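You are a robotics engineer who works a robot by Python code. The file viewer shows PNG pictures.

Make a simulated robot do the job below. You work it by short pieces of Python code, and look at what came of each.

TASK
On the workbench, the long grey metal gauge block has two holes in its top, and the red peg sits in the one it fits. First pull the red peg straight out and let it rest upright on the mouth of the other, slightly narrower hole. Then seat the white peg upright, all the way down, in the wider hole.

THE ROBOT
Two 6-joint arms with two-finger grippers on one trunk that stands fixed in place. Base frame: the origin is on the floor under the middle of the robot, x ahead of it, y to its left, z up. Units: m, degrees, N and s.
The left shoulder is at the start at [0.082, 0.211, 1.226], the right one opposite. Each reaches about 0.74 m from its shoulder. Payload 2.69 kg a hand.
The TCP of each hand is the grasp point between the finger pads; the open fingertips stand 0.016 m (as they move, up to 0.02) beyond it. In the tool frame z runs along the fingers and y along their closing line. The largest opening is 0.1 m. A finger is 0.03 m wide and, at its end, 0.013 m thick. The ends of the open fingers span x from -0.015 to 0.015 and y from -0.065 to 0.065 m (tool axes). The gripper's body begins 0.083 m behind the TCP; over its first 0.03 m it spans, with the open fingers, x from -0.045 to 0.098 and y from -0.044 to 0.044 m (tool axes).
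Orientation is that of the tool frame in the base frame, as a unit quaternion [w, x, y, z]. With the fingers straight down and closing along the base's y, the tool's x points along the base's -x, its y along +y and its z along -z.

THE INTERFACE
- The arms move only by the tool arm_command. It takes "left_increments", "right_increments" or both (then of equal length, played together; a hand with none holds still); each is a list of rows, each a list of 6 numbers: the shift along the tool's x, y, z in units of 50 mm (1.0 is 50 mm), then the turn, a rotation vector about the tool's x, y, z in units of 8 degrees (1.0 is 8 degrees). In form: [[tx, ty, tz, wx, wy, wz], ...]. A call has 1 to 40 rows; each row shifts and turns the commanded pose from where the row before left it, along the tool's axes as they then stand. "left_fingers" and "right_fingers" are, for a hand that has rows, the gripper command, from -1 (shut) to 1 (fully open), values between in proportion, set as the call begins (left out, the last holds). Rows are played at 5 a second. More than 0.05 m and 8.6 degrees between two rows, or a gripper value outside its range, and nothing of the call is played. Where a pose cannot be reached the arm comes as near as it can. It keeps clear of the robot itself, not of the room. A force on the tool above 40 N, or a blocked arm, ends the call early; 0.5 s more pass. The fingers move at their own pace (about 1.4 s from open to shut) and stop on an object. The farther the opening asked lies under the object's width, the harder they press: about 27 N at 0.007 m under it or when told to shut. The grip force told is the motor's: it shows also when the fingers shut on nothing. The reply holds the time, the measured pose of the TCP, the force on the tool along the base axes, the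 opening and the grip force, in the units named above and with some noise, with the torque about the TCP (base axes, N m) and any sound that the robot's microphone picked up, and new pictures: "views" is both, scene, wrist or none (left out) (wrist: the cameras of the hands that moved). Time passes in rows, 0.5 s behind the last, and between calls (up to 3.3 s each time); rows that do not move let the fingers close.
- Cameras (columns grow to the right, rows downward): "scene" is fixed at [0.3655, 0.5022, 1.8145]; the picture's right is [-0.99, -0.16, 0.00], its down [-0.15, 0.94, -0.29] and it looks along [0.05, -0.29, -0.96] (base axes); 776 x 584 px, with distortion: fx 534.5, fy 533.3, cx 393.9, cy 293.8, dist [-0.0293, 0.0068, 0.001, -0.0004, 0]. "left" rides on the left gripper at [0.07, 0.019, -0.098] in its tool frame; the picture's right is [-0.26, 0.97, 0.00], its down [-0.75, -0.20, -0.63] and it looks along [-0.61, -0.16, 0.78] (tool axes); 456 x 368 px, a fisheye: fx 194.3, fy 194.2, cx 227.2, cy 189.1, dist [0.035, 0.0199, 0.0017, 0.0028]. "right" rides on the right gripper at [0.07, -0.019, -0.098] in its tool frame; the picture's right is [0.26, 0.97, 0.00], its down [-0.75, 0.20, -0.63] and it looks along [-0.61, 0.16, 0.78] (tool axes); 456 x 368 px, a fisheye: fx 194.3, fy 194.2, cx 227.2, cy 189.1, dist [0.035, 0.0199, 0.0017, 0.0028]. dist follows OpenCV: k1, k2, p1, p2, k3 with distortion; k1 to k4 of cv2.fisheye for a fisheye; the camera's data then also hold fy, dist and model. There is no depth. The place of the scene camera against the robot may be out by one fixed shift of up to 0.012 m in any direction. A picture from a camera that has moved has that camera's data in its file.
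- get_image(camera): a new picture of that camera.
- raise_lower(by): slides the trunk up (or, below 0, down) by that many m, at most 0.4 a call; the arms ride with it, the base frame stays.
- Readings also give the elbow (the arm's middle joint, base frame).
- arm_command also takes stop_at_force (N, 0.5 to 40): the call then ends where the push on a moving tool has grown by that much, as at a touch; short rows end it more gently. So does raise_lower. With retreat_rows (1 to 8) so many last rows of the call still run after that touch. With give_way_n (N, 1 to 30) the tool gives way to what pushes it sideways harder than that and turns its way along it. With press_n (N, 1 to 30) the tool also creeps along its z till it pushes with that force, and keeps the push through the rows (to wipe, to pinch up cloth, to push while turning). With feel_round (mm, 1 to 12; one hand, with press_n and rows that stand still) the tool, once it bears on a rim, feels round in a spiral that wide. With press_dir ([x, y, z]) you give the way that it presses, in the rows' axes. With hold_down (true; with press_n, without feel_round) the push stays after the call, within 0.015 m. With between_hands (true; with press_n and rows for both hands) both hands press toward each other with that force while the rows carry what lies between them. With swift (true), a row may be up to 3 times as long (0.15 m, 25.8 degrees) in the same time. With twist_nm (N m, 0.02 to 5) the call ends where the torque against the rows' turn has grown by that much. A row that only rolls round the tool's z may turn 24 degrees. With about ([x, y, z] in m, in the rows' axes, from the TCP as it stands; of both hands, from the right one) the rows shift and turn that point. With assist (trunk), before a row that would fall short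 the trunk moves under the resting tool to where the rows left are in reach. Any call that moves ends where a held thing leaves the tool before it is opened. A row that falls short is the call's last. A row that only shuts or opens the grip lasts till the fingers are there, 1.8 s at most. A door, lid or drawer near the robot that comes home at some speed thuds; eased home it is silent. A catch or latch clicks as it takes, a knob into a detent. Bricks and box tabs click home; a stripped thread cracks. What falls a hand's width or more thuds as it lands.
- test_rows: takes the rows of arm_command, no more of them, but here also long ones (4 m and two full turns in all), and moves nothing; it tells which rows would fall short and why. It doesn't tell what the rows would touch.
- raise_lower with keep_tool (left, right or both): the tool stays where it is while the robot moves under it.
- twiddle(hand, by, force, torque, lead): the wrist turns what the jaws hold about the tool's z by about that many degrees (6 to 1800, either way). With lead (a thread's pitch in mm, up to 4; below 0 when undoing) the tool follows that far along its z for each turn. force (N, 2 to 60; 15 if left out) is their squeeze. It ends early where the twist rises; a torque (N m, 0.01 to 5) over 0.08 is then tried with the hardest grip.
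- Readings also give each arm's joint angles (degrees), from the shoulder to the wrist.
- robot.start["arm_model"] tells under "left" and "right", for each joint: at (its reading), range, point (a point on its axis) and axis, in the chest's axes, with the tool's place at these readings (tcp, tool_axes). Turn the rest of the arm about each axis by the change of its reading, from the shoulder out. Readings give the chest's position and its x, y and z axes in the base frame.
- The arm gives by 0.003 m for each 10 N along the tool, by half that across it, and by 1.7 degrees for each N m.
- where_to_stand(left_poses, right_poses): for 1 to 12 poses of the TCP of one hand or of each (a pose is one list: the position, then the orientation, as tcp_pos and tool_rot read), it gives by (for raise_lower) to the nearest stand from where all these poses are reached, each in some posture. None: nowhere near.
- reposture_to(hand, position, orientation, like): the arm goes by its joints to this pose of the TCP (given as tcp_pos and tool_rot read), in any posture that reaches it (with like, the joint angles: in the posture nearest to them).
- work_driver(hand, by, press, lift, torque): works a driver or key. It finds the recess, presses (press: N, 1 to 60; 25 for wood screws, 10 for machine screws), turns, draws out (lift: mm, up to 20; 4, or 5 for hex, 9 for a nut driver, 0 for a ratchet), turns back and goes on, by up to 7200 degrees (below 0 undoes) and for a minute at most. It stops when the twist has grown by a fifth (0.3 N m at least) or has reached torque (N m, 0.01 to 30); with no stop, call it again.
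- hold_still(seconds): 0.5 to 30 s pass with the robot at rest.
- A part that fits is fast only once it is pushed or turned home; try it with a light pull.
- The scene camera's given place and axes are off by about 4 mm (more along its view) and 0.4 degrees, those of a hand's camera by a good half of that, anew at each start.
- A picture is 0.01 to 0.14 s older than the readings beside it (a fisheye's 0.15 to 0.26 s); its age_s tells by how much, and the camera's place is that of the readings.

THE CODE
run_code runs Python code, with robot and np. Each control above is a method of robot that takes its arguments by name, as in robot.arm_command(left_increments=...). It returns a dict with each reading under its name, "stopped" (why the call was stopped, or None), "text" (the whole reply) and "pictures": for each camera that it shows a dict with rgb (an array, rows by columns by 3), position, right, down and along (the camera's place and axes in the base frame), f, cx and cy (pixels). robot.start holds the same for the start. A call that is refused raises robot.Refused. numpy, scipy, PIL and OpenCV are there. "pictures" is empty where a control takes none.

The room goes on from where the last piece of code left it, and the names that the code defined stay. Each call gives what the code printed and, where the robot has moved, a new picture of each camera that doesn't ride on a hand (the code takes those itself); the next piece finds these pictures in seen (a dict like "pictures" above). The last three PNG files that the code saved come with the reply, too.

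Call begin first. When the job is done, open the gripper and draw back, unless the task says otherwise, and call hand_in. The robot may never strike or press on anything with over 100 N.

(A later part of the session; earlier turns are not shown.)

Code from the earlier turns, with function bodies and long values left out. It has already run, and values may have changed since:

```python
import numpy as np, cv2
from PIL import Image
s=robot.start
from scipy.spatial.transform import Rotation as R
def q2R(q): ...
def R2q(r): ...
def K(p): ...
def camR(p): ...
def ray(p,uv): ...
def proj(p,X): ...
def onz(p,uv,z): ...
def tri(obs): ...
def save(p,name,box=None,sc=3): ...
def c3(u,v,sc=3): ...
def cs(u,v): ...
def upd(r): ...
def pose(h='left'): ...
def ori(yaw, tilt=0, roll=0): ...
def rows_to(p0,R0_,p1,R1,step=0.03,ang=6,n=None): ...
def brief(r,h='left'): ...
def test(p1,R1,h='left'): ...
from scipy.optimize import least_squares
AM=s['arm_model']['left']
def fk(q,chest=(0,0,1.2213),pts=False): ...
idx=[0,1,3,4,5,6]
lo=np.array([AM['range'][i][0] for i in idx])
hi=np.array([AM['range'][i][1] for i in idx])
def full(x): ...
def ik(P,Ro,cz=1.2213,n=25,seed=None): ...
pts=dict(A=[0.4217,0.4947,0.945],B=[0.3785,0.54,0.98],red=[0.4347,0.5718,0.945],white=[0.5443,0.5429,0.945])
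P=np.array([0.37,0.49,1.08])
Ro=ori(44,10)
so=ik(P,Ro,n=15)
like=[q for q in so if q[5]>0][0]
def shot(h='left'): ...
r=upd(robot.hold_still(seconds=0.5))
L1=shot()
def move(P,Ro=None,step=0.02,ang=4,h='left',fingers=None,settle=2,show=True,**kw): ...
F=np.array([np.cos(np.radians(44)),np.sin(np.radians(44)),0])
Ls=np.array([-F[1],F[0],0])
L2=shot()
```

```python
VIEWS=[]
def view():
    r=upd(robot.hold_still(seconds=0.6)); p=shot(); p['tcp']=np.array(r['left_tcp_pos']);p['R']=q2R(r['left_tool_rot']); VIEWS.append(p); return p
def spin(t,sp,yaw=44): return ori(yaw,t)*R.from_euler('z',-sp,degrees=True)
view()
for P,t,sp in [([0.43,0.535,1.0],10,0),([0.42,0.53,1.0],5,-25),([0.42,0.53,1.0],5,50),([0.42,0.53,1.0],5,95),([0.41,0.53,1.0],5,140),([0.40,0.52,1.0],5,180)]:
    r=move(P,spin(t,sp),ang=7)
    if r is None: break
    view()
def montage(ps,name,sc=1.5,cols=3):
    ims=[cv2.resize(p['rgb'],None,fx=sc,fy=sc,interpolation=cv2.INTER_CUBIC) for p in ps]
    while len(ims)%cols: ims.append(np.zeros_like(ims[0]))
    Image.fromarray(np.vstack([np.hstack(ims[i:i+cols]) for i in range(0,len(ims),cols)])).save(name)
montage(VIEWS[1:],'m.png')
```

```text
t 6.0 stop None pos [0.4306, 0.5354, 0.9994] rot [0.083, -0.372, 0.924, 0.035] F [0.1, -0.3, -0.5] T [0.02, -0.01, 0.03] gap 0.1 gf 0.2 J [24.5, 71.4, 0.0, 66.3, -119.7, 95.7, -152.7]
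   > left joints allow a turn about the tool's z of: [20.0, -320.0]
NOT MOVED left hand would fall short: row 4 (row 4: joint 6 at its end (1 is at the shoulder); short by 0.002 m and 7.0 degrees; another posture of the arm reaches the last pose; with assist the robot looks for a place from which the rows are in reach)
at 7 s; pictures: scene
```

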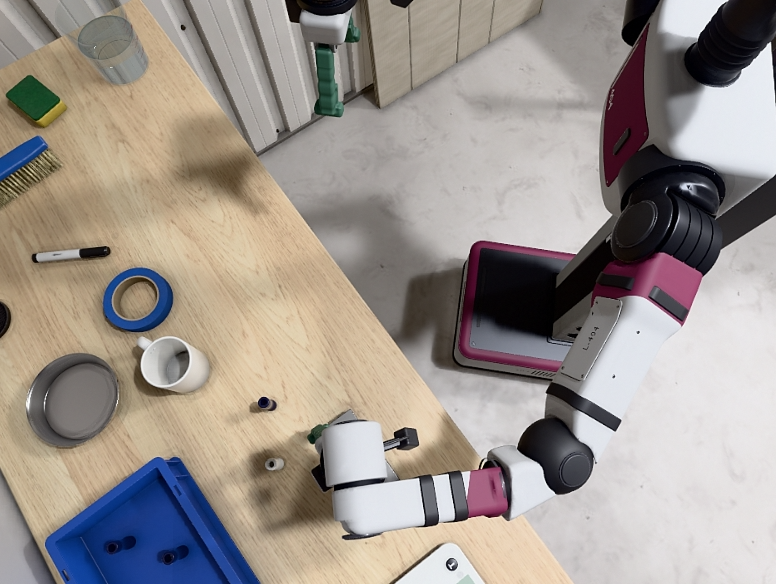

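```python
def mv_spin(P,t,sp,prev):
    # split big spins
    n=int(np.ceil(abs(sp-prev)/90)) or 1
    for k in range(1,n+1): r=move(P,spin(t,prev+(sp-prev)*k/n),ang=7,show=(k==n))
    return r
prev=0
for P,t,sp in [([0.42,0.53,1.0],5,45),([0.42,0.53,1.0],5,90),([0.41,0.53,1.0],5,135),([0.40,0.52,1.0],5,180)]:
    r=mv_spin(P,t,sp,prev);prev=sp
    if r is None: break
    view()
montage(VIEWS,'m.png')
```

```text
t 8.4 stop None pos [0.4198, 0.5312, 0.9996] rot [0.041, -0.702, 0.711, -0.001] F [-0.6, -0.5, -0.5] T [0.03, 0.04, 0.02] gap 0.1 gf 0.1 J [26.0, 71.2, 0.0, 63.0, -118.2, 100.3, -109.6]
   > left joints allow a turn about the tool's z of: [60.0, -280.0]
t 10.9 stop None pos [0.4198, 0.5293, 1.0] rot [-0.041, 0.921, -0.387, 0.014] F [0.4, 0.0, 0.2] T [-0.01, 0.01, -0.03] gap 0.1 gf 0.0 J [25.9, 71.1, 0.0, 63.8, -118.5, 100.4, -63.9]
   > left joints allow a turn about the tool's z of: [100.0, -230.0]
t 13.4 stop None pos [0.4098, 0.5284, 1.0012] rot [-0.032, 0.999, -0.007, 0.032] F [1.7, -0.3, 0.7] T [-0.04, -0.01, 0.0] gap 0.1 gf 0.1 J [22.8, 73.1, 0.0, 66.1, -115.3, 99.1, -18.0]
   > left joints allow a turn about the tool's z of: [150.0, -190.0]
t 16.0 stop None pos [0.4003, 0.5212, 0.9998] rot [-0.012, 0.927, 0.374, 0.042] F [-0.4, -0.5, 0.0] T [0.03, 0.0, 0.01] gap 0.1 gf 0.0 J [19.3, 74.6, 0.0, 70.1, -111.9, 98.0, 29.8]
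   > left joints allow a turn about the tool's z of: [200.0, -140.0]
at 17 s; pictures: scene
```

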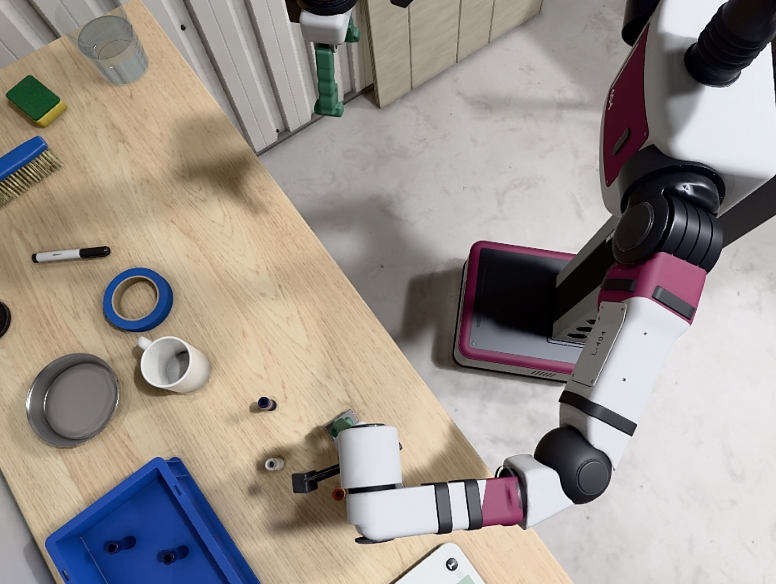

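View /workdir/runs/start0/m.png

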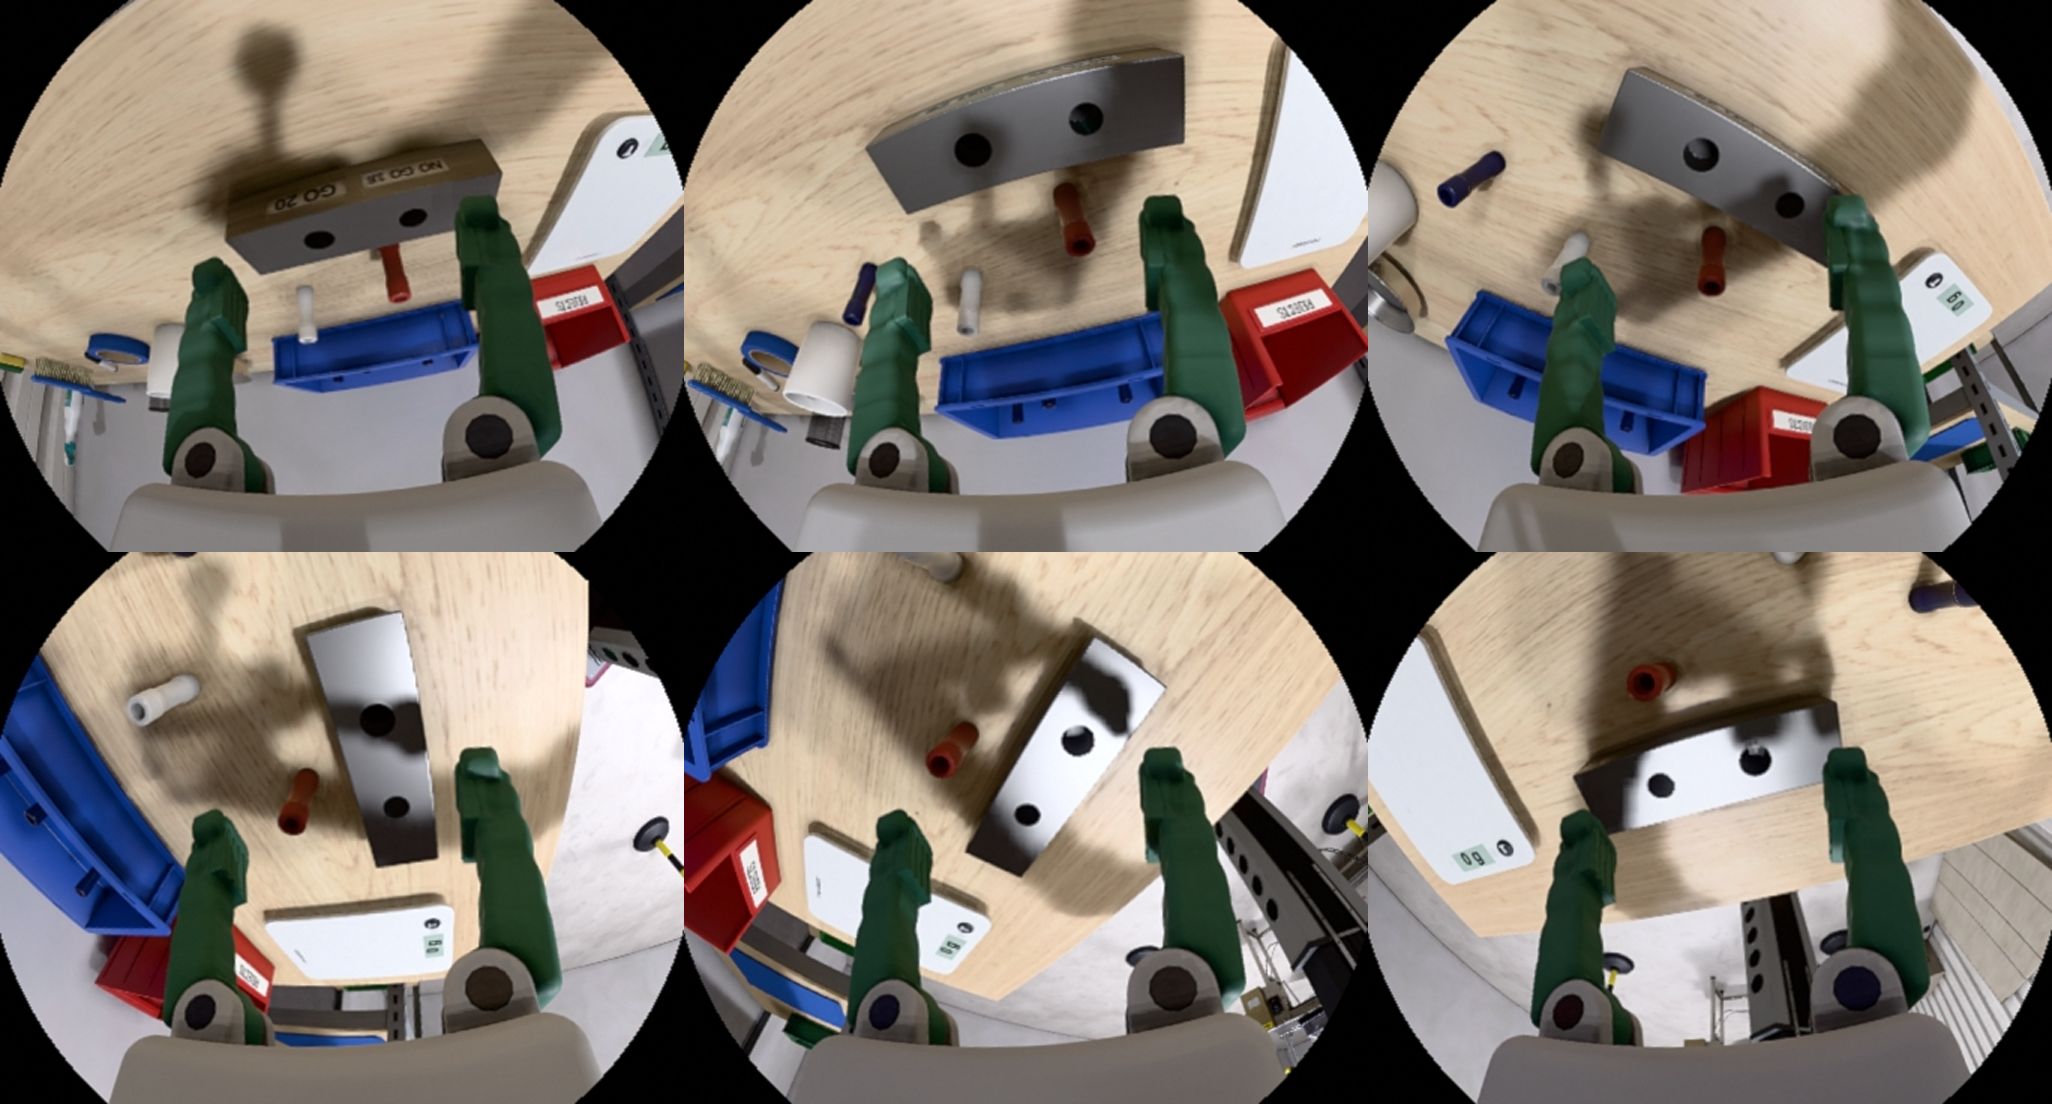

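```python
from scipy.ndimage import map_coordinates, gaussian_filter
def m2(u,v): return ((u%684+.5)/1.5-.5,(v%552+.5)/1.5-.5)
picks={'A':[(319,239),(973,149),(1701,154),(377,719),(1078,740),(1755,759)],
'B':[(412,217),(1085,118),(1789,204),(396,807),(1027,814),(1661,785)],
'red':[(400,296),(1080,244),(1712,285),(293,823),(941,764),(1645,684)],
'white':[(308,340),(967,328),(1550,287),(138,712),None,None]}
def circ_fit(XY):
    w=np.ones(len(XY))
    c=XY.mean(0);r=np.linalg.norm(XY-c,axis=1).mean()
    o=least_squares(lambda x:np.linalg.norm(XY-x[:2],axis=1)-x[2],[*c,r],loss='cauchy',f_scale=0.0003)
    return o.x
def rim(p,uv,z,r0=0.0095,dr=0.003,it=2):
    g=p['rgb'].astype(float).mean(2);g=np.sqrt(g+5)
    c=onz(p,uv,z)
    for _ in range(it):
        th=np.linspace(0,2*np.pi,48,endpoint=False);rs=np.linspace(r0-dr,r0+dr,41)
        X=c+np.stack([np.outer(np.cos(th),rs),np.outer(np.sin(th),rs),np.zeros((48,41))],-1)
        U=proj(p,X.reshape(-1,3));I=map_coordinates(g,[U[:,1],U[:,0]],order=3).reshape(48,41)
        G=np.gradient(gaussian_filter(I,(0,1.5)),axis=1);k=G.argmax(1)
        E=X[np.arange(48),k];f=circ_fit(E[:,:2]);c=np.array([f[0],f[1],z])
    return c,f[2],proj(p,E)
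OBS=[]
for n in 'AB':
    for i,uv in enumerate(picks[n]):
        c,rad,E=rim(VIEWS[i],m2(*uv),0.933);OBS.append((i,n,proj(VIEWS[i],c)));print(n,i,c.round(4),round(2*rad,4),(proj(VIEWS[i],c)-m2(*uv)).round(1))
for n in ('red','white'):
    for i,uv in enumerate(picks[n]):
        if uv: OBS.append((i,n,np.array(m2(*uv))))
def corr(p,x):
    q=dict(p);Rc=camR(p)@R.from_rotvec(x[3:6]).as_matrix()
    q['position']=np.array(p['position'])+camR(p)@x[:3];q['right'],q['down'],q['along']=Rc.T;return q
names=['A','B','red','white']
def res(x):
    out=[]
    for i,n,uv in OBS:
        j=names.index(n);w=1/0.35 if n in 'AB' else 1/0.7
        out+=list((proj(corr(VIEWS[i],x),x[6+3*j:9+3*j])-uv)*w)
    return np.r_[out,x[:3]/0.002,x[3:6]/np.radians(0.3)]
x0=np.r_[np.zeros(6),0.4217,0.4947,0.934,0.3785,0.54,0.934,0.4347,0.5718,0.957,0.5443,0.5429,0.956]
o=least_squares(res,x0,x_scale=0.001);HE=o.x[:6];print(HE[:3].round(4),np.degrees(HE[3:]).round(2),o.x[6:].reshape(-1,3).round(4),res(o.x).round(1))
print(np.sqrt(np.diag(np.linalg.inv(o.jac.T@o.jac))).round(4))
```

```text
A 0 [0.4226 0.5024 0.933 ] 0.0189 [-0.1  0.6]
A 1 [0.4208 0.499  0.933 ] 0.0196 [-0.4  0.8]
A 2 [0.4201 0.5004 0.933 ] 0.0195 [-0.4  0.5]
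A 3 [0.4176 0.5022 0.933 ] 0.0196 [-0.  1.]
A 4 [0.4189 0.5003 0.933 ] 0.0187 [-0.2  0.3]
A 5 [0.4184 0.4992 0.933 ] 0.0184 [-0.   1.1]
B 0 [0.3781 0.5462 0.933 ] 0.017 [0.5 0.5]
B 1 [0.3768 0.5428 0.933 ] 0.0176 [0.5 0.6]
B 2 [0.3762 0.5439 0.933 ] 0.0173 [0.4 0.9]
B 3 [0.3738 0.5461 0.933 ] 0.017 [-0.1  0.2]
B 4 [0.3752 0.5438 0.933 ] 0.016 [-0.1  0.5]
B 5 [0.3748 0.5426 0.933 ] 0.0166 [-0.2  0.4]
[ 0.0013 -0.0018  0.0028] [-0.13 -0.45  0.42] [[0.4189 0.5003 0.935 ]
 [0.3769 0.5431 0.9348]
 [0.4331 0.5731 0.9582]
 [0.5402 0.5454 0.9613]] [-0.9  0.6  2.1  0.3  0.7  1.5 -0.9 -5.1  0.6  2.5 -0.9  0.4 -1.3  0.5
  1.2  0.4  0.5  1.4  0.1 -4.7  0.6  1.8 -1.6  0.2 -1.2  0.5  0.1 -0.6
 -0.4  0.6 -1.1 -2.1  0.6  1.2 -1.7  0.3 -0.3  0.5  0.9  1.3  1.8  0.8
  0.3 -2.1  0.7 -0.9  1.4 -0.4 -1.5  1.4]
[0.0007 0.001  0.0014 0.0039 0.0037 0.004  0.0002 0.0002 0.001  0.0004
 0.0002 0.001  0.0003 0.0005 0.0012 0.0014 0.001  0.0017]
at 17 s; pictures: none, as the robot has not moved
```

```python
HA,HB,RED,WH=o.x[6:].reshape(-1,3)
def view(n=3):
    robot.hold_still(seconds=0.5)
    Ps=[];Rs=[];pics=[]
    for k in range(n):
        r=upd(robot.hold_still(seconds=0.5));Ps.append(r['left_tcp_pos']);Rs.append(q2R(r['left_tool_rot']).as_quat());pics.append(shot())
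    p=dict(pics[-1]);p['rgb']=np.mean([q['rgb'] for q in pics],0).round().astype(np.uint8)
    p['position']=np.mean([q['position'] for q in pics],0)
    p['right'],p['down'],p['along']=R.from_matrix([camR(q) for q in pics]).mean().as_matrix().T
    p['tcp']=np.mean(Ps,0);p['R']=R.from_quat(Rs).mean();p['sd']=(np.std(Ps,0),np.std([q['position'] for q in pics],0))
    VIEWS.append(p);return p
def crop(p,X,half=30,sc=8,he=True):
    q=corr(p,HE) if he else p
    u,v=proj(q,X);u=int(round(u));v=int(round(v))
    im=cv2.copyMakeBorder(p['rgb'],half,half,half,half,cv2.BORDER_CONSTANT)[v:v+2*half,u:u+2*half]
    return cv2.resize(im,None,fx=sc,fy=sc,interpolation=cv2.INTER_CUBIC),(u-half,v-half)
def gam(im,g=0.6): return (255*(im/255.)**g).astype(np.uint8)
p=view(5);print(p['sd'],p['tcp'],p['position'])
move([0.41,0.55,0.99],spin(20,180));view()
move([0.42,0.56,0.99],spin(15,90),ang=7);view()
move([0.42,0.56,0.99],spin(15,0),ang=7);view()
Image.fromarray(np.hstack([gam(crop(p,RED-[0,0,.025],40,5)[0]) for p in VIEWS[-4:]])).save('c.png')
```

```text
(array([5.55111512e-17, 0.00000000e+00, 1.11022302e-16]), array([5.55111512e-17, 0.00000000e+00, 0.00000000e+00])) [0.4005 0.5211 0.9998] [0.4578 0.5501 1.1027]
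t 20.9 stop None pos [0.41, 0.5506, 0.9893] rot [-0.065, 0.913, 0.368, 0.162] F [0.2, -1.1, -0.1] T [0.0, -0.03, 0.02] gap 0.1 gf 0.0 J [9.2, 79.0, 0.0, 78.1, -113.9, 79.9, 35.2]
   > left joints allow a turn about the tool's z of: [200.0, -130.0]
t 26.2 stop None pos [0.4193, 0.5597, 0.9904] rot [-0.118, 0.913, -0.388, 0.05] F [-0.1, -0.5, 0.1] T [-0.03, 0.0, 0.02] gap 0.1 gf 0.1 J [17.7, 74.8, 0.0, 67.6, -116.4, 87.1, -63.1]
   > left joints allow a turn about the tool's z of: [110.0, -230.0]
t 31.4 stop None pos [0.4194, 0.5601, 0.9909] rot [0.122, -0.373, 0.919, 0.049] F [-0.4, 0.4, -1.1] T [0.02, 0.0, 0.0] gap 0.1 gf 0.1 J [17.4, 75.1, 0.0, 67.8, -116.1, 86.6, -152.9]
   > left joints allow a turn about the tool's z of: [20.0, -320.0]
at 33 s; pictures: scene, c.png
```

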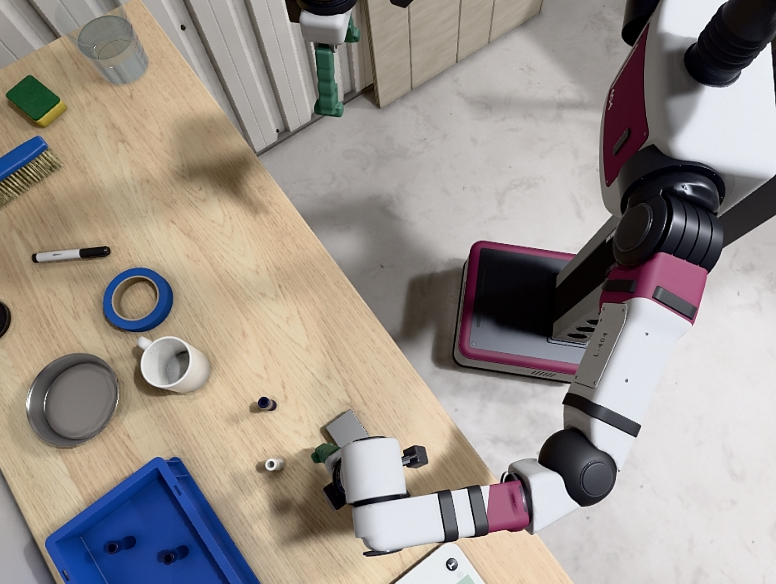

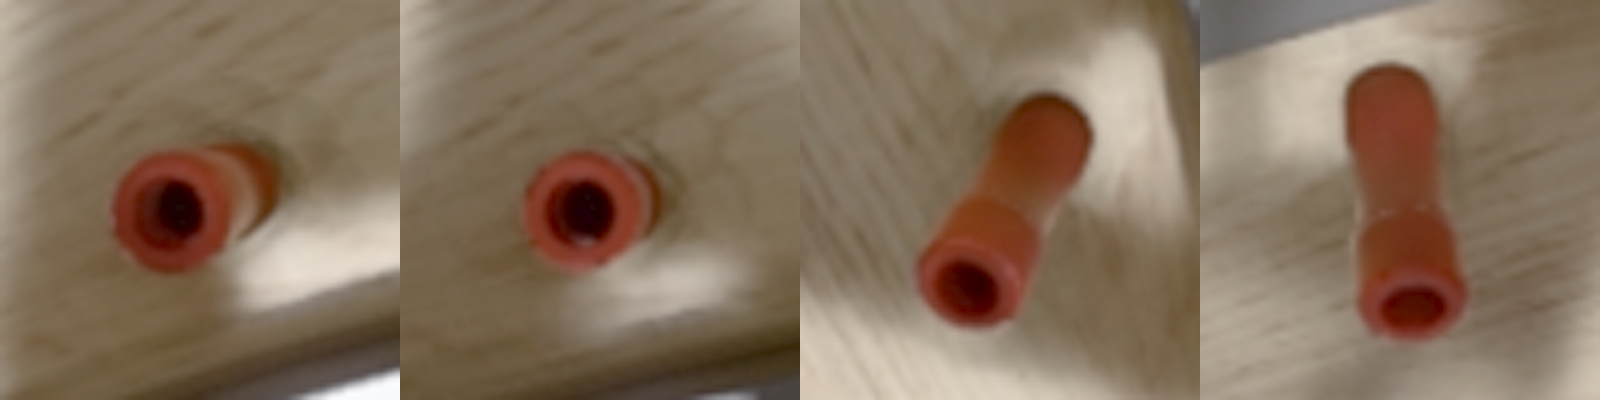

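```python
def rim2(p,c,r0,dr,chan,sign=1,it=2):
    g=chan(p['rgb'].astype(float));c=np.array(c,float);z=c[2]
    for _ in range(it):
        th=np.linspace(0,2*np.pi,48,endpoint=False);rs=np.linspace(r0-dr,r0+dr,41)
        X=c+np.stack([np.outer(np.cos(th),rs),np.outer(np.sin(th),rs),np.zeros((48,41))],-1)
        U=proj(p,X.reshape(-1,3));I=map_coordinates(g,[U[:,1],U[:,0]],order=3).reshape(48,41)
        G=sign*np.gradient(gaussian_filter(I,(0,1.5)),axis=1);k=G.argmax(1)
        E=X[np.arange(48),k];f=circ_fit(E[:,:2]);c=np.array([f[0],f[1],z])
    return c,f[2],proj(p,E)
grey=lambda a:np.sqrt(a.mean(2)+5); redc=lambda a:np.sqrt(a[...,0]+5)
OBS=[];tiles=[]
for i,p in enumerate(VIEWS):
    q=corr(p,HE);row=[]
    for n,c0,r0,dr,ch in [('A',HA,.0098,.003,grey),('B',HB,.0088,.003,grey),('red',RED,.006,.0025,redc)]:
        c,rad,E=rim2(q,c0,r0,dr,ch);uv=proj(q,c)
        im,(u0,v0)=crop(p,c0,20,4);im=gam(im).copy()
        for e in E: cv2.circle(im,(int((e[0]-u0+.5)*4),int((e[1]-v0+.5)*4)),1,(0,255,0),-1)
        row.append(im);print(i,n,((c-c0)*1000).round(1),round(2000*rad,1),end=' | ');OBS.append((i,n,uv))
    print();tiles.append(np.vstack(row))
Image.fromarray(np.hstack(tiles)).save('c.png')
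```

```text
0 A [-0.4  0.1  0. ] 18.2 | 0 B [-0.4  0.2  0. ] 16.4 | 0 red [3.2 3.2 0. ] 11.8 | 
1 A [ 0.2 -0.6  0. ] 19.0 | 1 B [ 0.1 -0.3  0. ] 17.1 | 1 red [1.6 3.6 0. ] 12.1 | 
2 A [ 0.1 -0.5  0. ] 18.9 | 2 B [ 0.1 -0.5  0. ] 16.8 | 2 red [-0.3  2.7  0. ] 12.1 | 
3 A [-1.1  1.2  0. ] 19.0 | 3 B [-1.1  1.6  0. ] 16.5 | 3 red [1.9 1.8 0. ] 12.0 | 
4 A [0.8 0.  0. ] 18.1 | 4 B [ 0.7 -0.   0. ] 15.5 | 4 red [0.  2.4 0. ] 12.7 | 
5 A [ 0.3 -0.2  0. ] 17.9 | 5 B [ 0.3 -0.4  0. ] 16.1 | 5 red [0.4 0.5 0. ] 10.3 | 
6 A [ 0.2 -0.1  0. ] 18.0 | 6 B [ 0.3 -0.4  0. ] 16.1 | 6 red [0.3 0.5 0. ] 10.2 | 
7 A [-0.9 -0.3  0. ] 17.6 | 7 B [-0.8 -0.9  0. ] 16.0 | 7 red [-1.1 -0.1  0. ] 9.9 | 
8 A [-1.3 -0.7  0. ] 18.8 | 8 B [-1.5 -0.8  0. ] 16.4 | 8 red [-1.8  2.5  0. ] 12.6 | 
9 A [-0.7 -0.8  0. ] 19.3 | 9 B [-0.7 -0.9  0. ] 17.2 | 9 red [1.  0.9 0. ] 10.3 |
at 33 s; pictures: c.png
```

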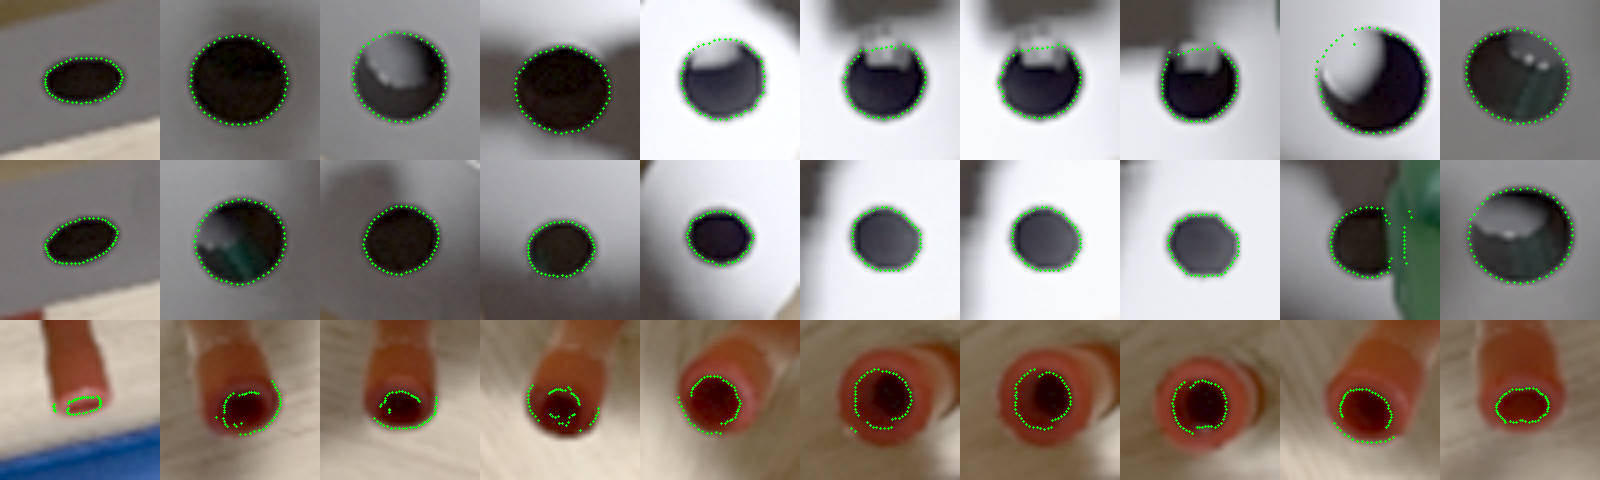

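```python
RED=np.array([0.4331,0.5738,0.959])
Rg=spin(15,0)
move(RED+[0,0,0.035],Rg,fingers=0.0,settle=4)
move(RED+[0,0,-0.006],Rg,step=0.008,stop_at_force=5)
p=view(2);save(p,'l.png')
print(p['tcp'],proj(corr(p,HE),RED),proj(corr(p,HE),p['tcp']))
Image.fromarray(gam(crop(p,RED-[0,0,.02],70,7)[0])).save('c.png')
```

```text
t 34.7 stop None pos [0.4334, 0.5732, 0.994] rot [0.12, -0.371, 0.919, 0.052] F [0.4, 0.6, -0.6] T [0.02, 0.03, 0.0] gap 0.0503 gf 0.0 J [22.9, 72.8, 0.0, 61.2, -120.2, 87.9, -157.6]
   > left joints allow a turn about the tool's z of: [10.0, -330.0]
t 36.9 stop None pos [0.4334, 0.5751, 0.9521] rot [0.12, -0.368, 0.921, 0.046] F [-1.0, 1.0, 0.0] T [-0.02, 0.0, 0.01] gap 0.0503 gf 0.0 J [20.7, 69.0, 0.0, 58.3, -121.9, 82.8, -159.8]
   > left joints allow a turn about the tool's z of: [10.0, -330.0]
[0.4334 0.5751 0.9523] [227.09233472 190.3758873 ] [228.00173861 182.41667757]
at 38 s; pictures: scene, l.png, c.png
```

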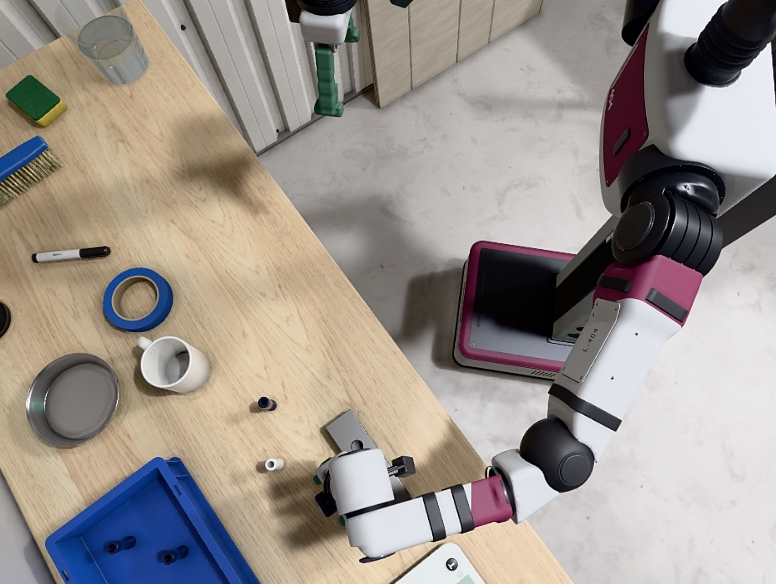

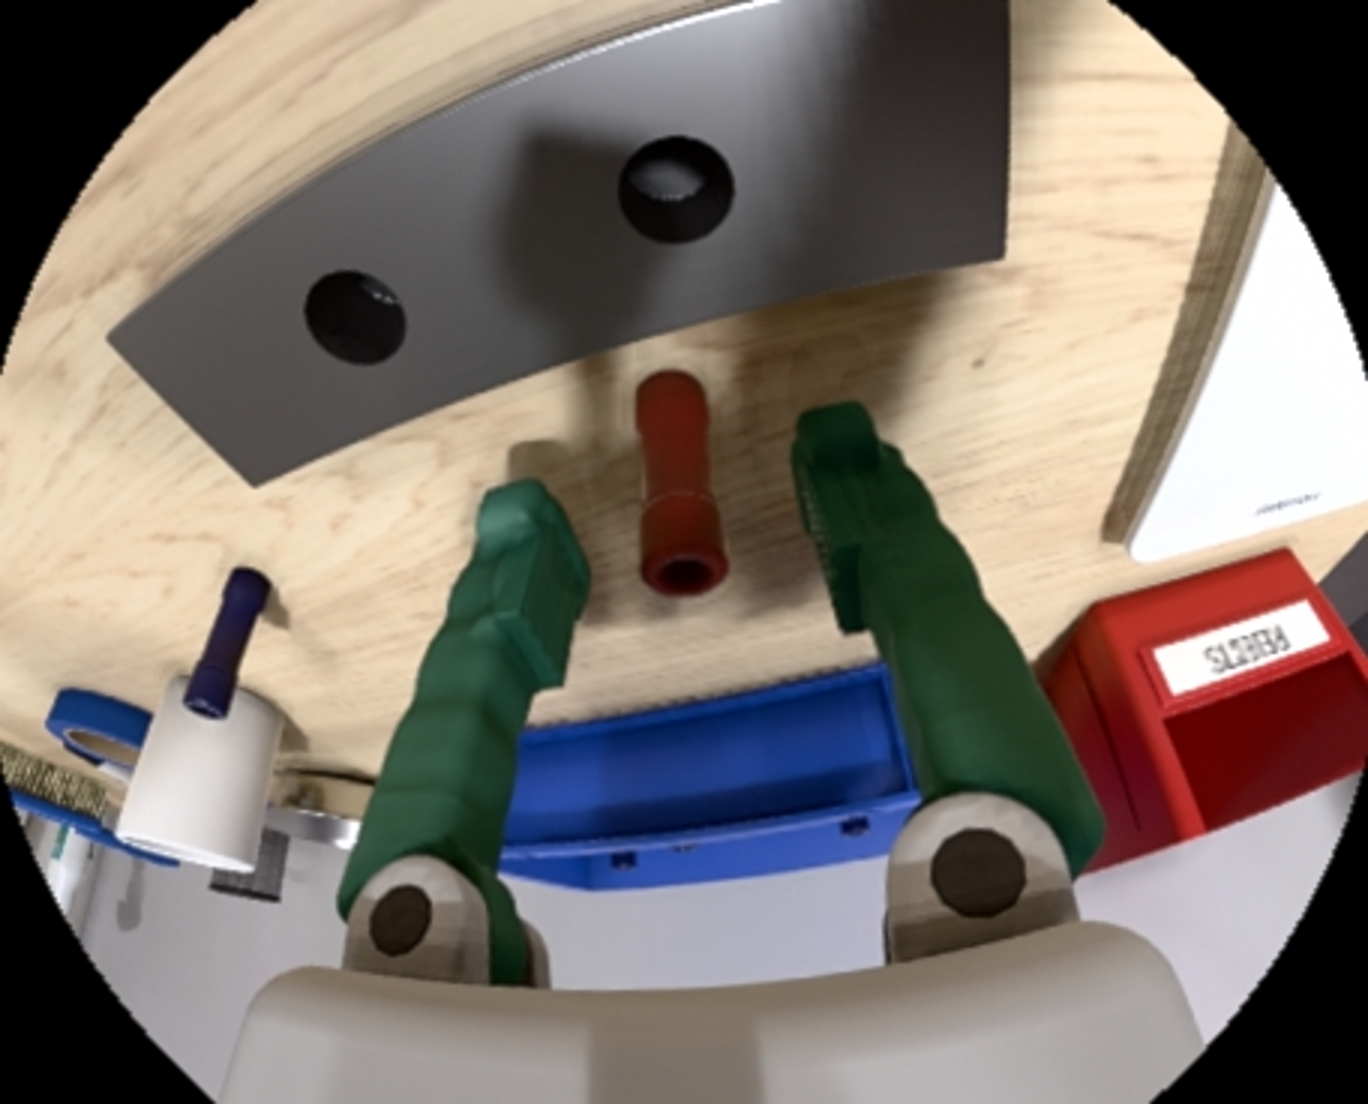

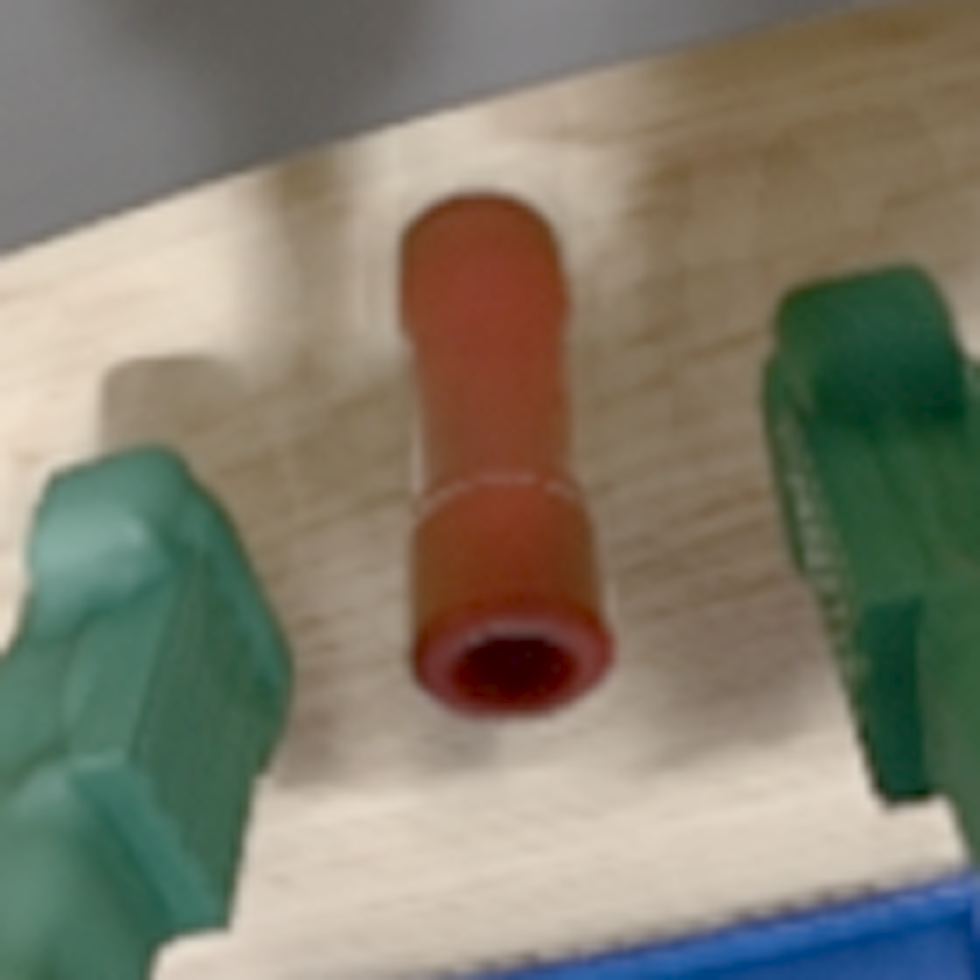

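```python
def nudge(d,n=1,settle=2,show=True,rot=None,**kw):
    p0,R0_=pose()
    R1=R0_ if rot is None else R.from_rotvec(np.radians(rot))*R0_
    rows=rows_to(p0,R0_,p0+np.array(d,float),R1,n=n)+[[0]*6]*settle
    r=upd(robot.arm_command(left_increments=rows,**kw))
    if show: brief(r)
    return r
def grip(gap,n=4):
    r=upd(robot.arm_command(left_increments=[[0]*6]*n,left_fingers=float(np.clip(gap/0.05-1,-1,1))));brief(r);return r
nudge(-0.0006*Ls-0.0005*F+[0,0,-0.001])
grip(0.026)
Vpre=view(2)
grip(0.018)
grip(0.010)
Vg=view(2)
Image.fromarray(np.hstack([gam(crop(p,RED-[0,0,.02],55,7)[0]) for p in (Vpre,Vg)])).save('c.png')
```

```text
t 39.3 stop None pos [0.4336, 0.5721, 0.9518] rot [0.12, -0.368, 0.921, 0.046] F [0.3, 0.9, 0.3] T [0.0, 0.01, 0.0] gap 0.0503 gf 0.1 J [20.6, 68.9, 0.0, 58.7, -122.0, 82.9, -159.5]
   > left joints allow a turn about the tool's z of: [10.0, -330.0]
t 40.8 stop None pos [0.4336, 0.5724, 0.9515] rot [0.124, -0.368, 0.92, 0.045] F [-0.1, -0.6, -0.1] T [-0.02, 0.01, 0.01] gap 0.026 gf 0.1 J [20.1, 69.1, 0.0, 59.1, -121.5, 82.2, -159.3]
   > left joints allow a turn about the tool's z of: [10.0, -330.0]
t 43.7 stop None pos [0.4336, 0.5721, 0.9518] rot [0.125, -0.368, 0.92, 0.045] F [0.5, 0.4, 0.1] T [0.03, -0.03, -0.01] gap 0.0181 gf 0.0 J [20.1, 69.1, 0.0, 59.1, -121.5, 82.3, -159.2]
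   > left joints allow a turn about the tool's z of: [10.0, -330.0]
t 45.3 stop None pos [0.4338, 0.5723, 0.9514] rot [0.125, -0.368, 0.92, 0.045] F [0.9, -0.3, 1.0] T [-0.02, 0.0, 0.01] gap 0.0178 gf 16.5 J [20.1, 69.0, 0.0, 59.0, -121.6, 82.3, -159.3]
   > left joints allow a turn about the tool's z of: [10.0, -330.0]
at 47 s; pictures: scene, c.png
```

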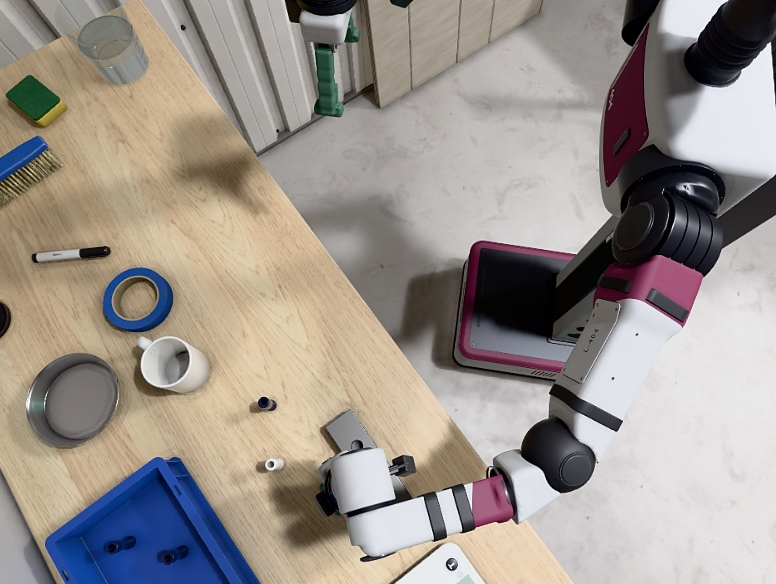

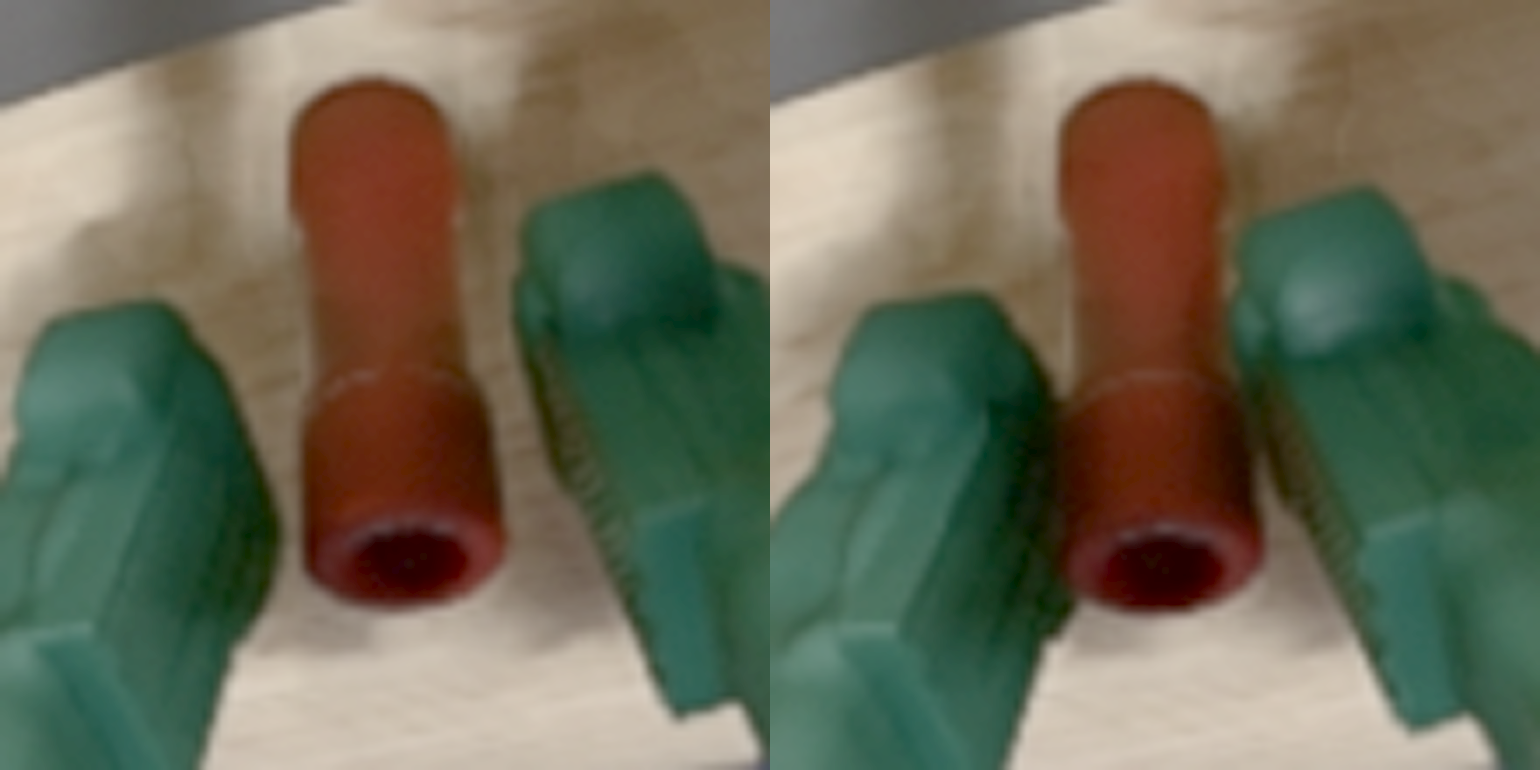

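```python
nudge([0,0,0.012],n=3)
nudge([0,0,0.043],n=4)
Vl=view(2)
Image.fromarray(np.hstack([gam(crop(Vg,RED-[0,0,.02],55,7)[0]),gam(crop(Vl,Vl['tcp']+RED-Vg['tcp']-[0,0,.02],55,7)[0])])).save('c.png')
# foot rim of red peg while standing
sat=lambda a:(a[...,1]+a[...,2])/2/(a[...,0]+8)
def foot_edge(q,c,r0,chan,sign=1,dr=0.004,span=80):
    g=chan(q['rgb'].astype(float));d=np.array(q['position'])-c;a0=np.arctan2(d[1],d[0])
    th=a0+np.radians(np.linspace(-span,span,25));rs=np.linspace(r0-dr,r0+dr,41)
    X=c+np.stack([np.outer(np.cos(th),rs),np.outer(np.sin(th),rs),np.zeros((25,41))],-1)
    U=proj(q,X.reshape(-1,3));I=map_coordinates(g,[U[:,1],U[:,0]],order=3).reshape(25,41)
    G=sign*np.gradient(gaussian_filter(I,(0,1.5)),axis=1);k=G.argmax(1);return X[np.arange(25),k]
green=lambda a:a[...,1]
for i in (1,3,8,9,10,11,12):
    q=corr(VIEWS[i],HE)
    cB,rB,_=rim2(q,HB,.0088,.003,lambda a:a.mean(2));cA,rA,_=rim2(q,HA,.0098,.003,lambda a:a.mean(2))
    E=foot_edge(q,np.r_[RED[:2],0.9],0.0095,green);f=circ_fit(E[:,:2])
    print(i,'B',((cB-HB)*1000).round(1),round(rB*2000,1),'A',((cA-HA)*1000).round(1),round(rA*2000,1),'foot@0.9',((f[:2]-RED[:2])*1000).round(1),round(f[2]*2000,1),'cam',(q['position']-RED).round(3))
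```

```text
t 47.9 stop None pos [0.4333, 0.5737, 0.9646] rot [0.124, -0.368, 0.92, 0.045] F [-0.3, -1.0, 0.9] T [-0.01, -0.02, -0.01] gap 0.0178 gf 16.5 J [20.6, 70.4, 0.0, 59.9, -120.6, 83.8, -158.8]
   > left joints allow a turn about the tool's z of: [10.0, -330.0]
t 49.2 stop None pos [0.4332, 0.5732, 1.006] rot [0.125, -0.368, 0.92, 0.045] F [-0.3, -0.5, -0.3] T [-0.01, 0.03, 0.03] gap 0.0178 gf 16.3 J [23.4, 74.3, 0.0, 61.2, -118.4, 88.6, -158.2]
   > left joints allow a turn about the tool's z of: [10.0, -330.0]
1 B [ 0.1 -0.4  0. ] 17.5 A [ 0.2 -0.5  0. ] 19.6 foot@0.9 [2.  0.6] 18.6 cam [-0.077 -0.085  0.122]
3 B [-1.1  1.4  0. ] 17.2 A [-1.1  1.2  0. ] 19.6 foot@0.9 [-0.6  2.4] 17.8 cam [ 0.015 -0.114  0.134]
8 B [-1.6 -0.7  0. ] 17.0 A [-1.6 -0.7  0. ] 19.4 foot@0.9 [-1.4  0.6] 18.3 cam [ 0.004 -0.095  0.118]
9 B [-0.8 -0.9  0. ] 17.5 A [-0.7 -0.8  0. ] 19.6 foot@0.9 [ 1.3 -0.1] 18.1 cam [-0.093 -0.065  0.106]
10 B [-1.2  0.3  0. ] 17.6 A [-1.2  0.2  0. ] 19.6 foot@0.9 [1.4 1.2] 18.9 cam [-0.08  -0.048  0.068]
11 B [-1.3 -0.1  0. ] 17.5 A [-1.8  0.2  0. ] 19.4 foot@0.9 [1.  0.6] 18.7 cam [-0.08  -0.05   0.066]
12 B [-1.4 -0.1  0. ] 17.5 A [-1.8  0.2  0. ] 19.4 foot@0.9 [1.2 0.4] 18.7 cam [-0.08  -0.05   0.066]
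at 51 s; pictures: scene, c.png
```

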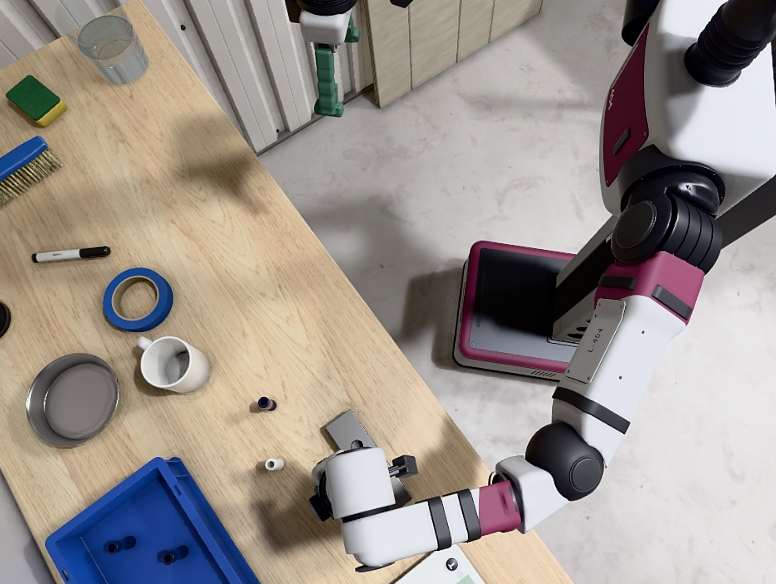

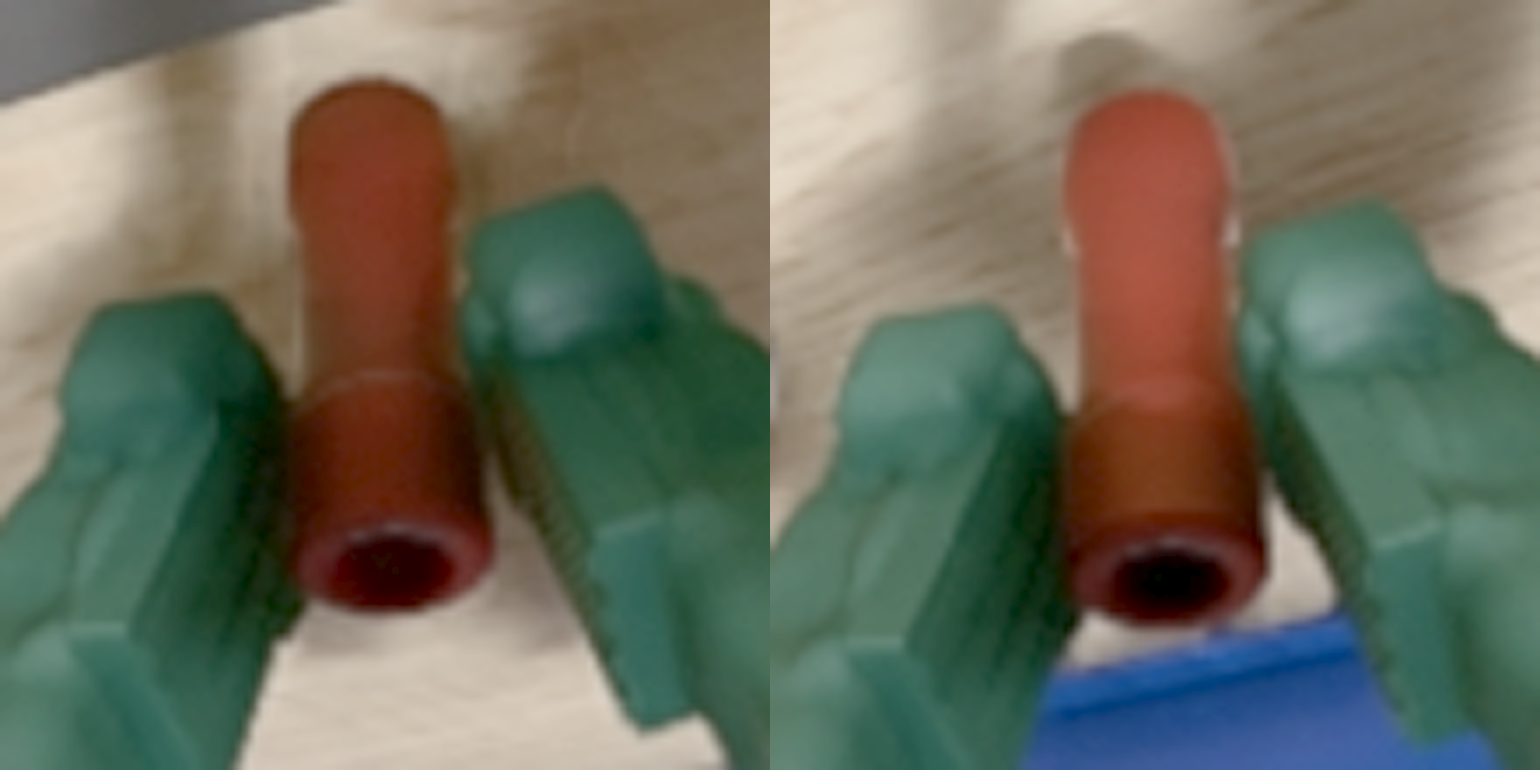

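```python
qg=corr(Vg,HE)
Xf=np.array([RED[0]-0.0011,RED[1]-0.0008,0.9035]);Xt=np.array([RED[0]-0.0011,RED[1]-0.0008,0.959])
FOOT=camR(qg).T@(Xf-qg['position']);TOP=camR(qg).T@(Xt-qg['position'])
lin=lambda a:a.mean(2)
def footnow(p):
    q=corr(p,HE);return q['position']+camR(q)@FOOT, q['position']+camR(q)@TOP
def overlay(p,c,circs,half=45,sc=10,g=0.6):
    im,(u0,v0)=crop(p,c,half,sc);im=gam(im,g).copy();q=corr(p,HE)
    for cc,rad,col in circs:
        th=np.linspace(0,2*np.pi,40,endpoint=False);U=proj(q,cc+rad*np.c_[np.cos(th),np.sin(th),0*th])
        for e in U: cv2.circle(im,(int((e[0]-u0+.5)*sc),int((e[1]-v0+.5)*sc)),1,col,-1)
    return im
f,t=footnow(Vl);print(f,t)
nudge(np.r_[(HB-f)[:2],0.003],n=5)
p=view(2);q=corr(p,HE);f,t=footnow(p)
cB,rB,_=rim2(q,HB,.0088,.003,lin);cA,rA,_=rim2(q,HA,.0098,.003,lin)
print('foot',f.round(4),'top',t.round(4),'B',cB.round(4),rB*2,'A',cA.round(4),rA*2,'B-f',((cB-f)*1000).round(1))
Image.fromarray(overlay(p,f,[(cB,rB,(0,255,0)),(f,0.0094,(0,255,255))],50)).save('c.png')
```

```text
[0.43085528 0.57447944 0.95989617] [0.43072007 0.57447644 1.01539601]
t 52.6 stop None pos [0.3792, 0.5414, 1.0101] rot [0.121, -0.368, 0.921, 0.047] F [-0.7, 0.5, -0.7] T [0.01, -0.03, -0.01] gap 0.0178 gf 16.6 J [2.8, 87.2, 0.0, 80.8, -101.7, 79.9, -144.2]
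   > left joints allow a turn about the tool's z of: [20.0, -310.0]
foot [0.3774 0.5407 0.9622] top [0.3777 0.5407 1.0177] B [0.3757 0.5422 0.9348] 0.01741782599775624 A [0.4176 0.4994 0.935 ] 0.019357254803277654 B-f [ -1.7   1.5 -27.4]
at 54 s; pictures: scene, c.png
```

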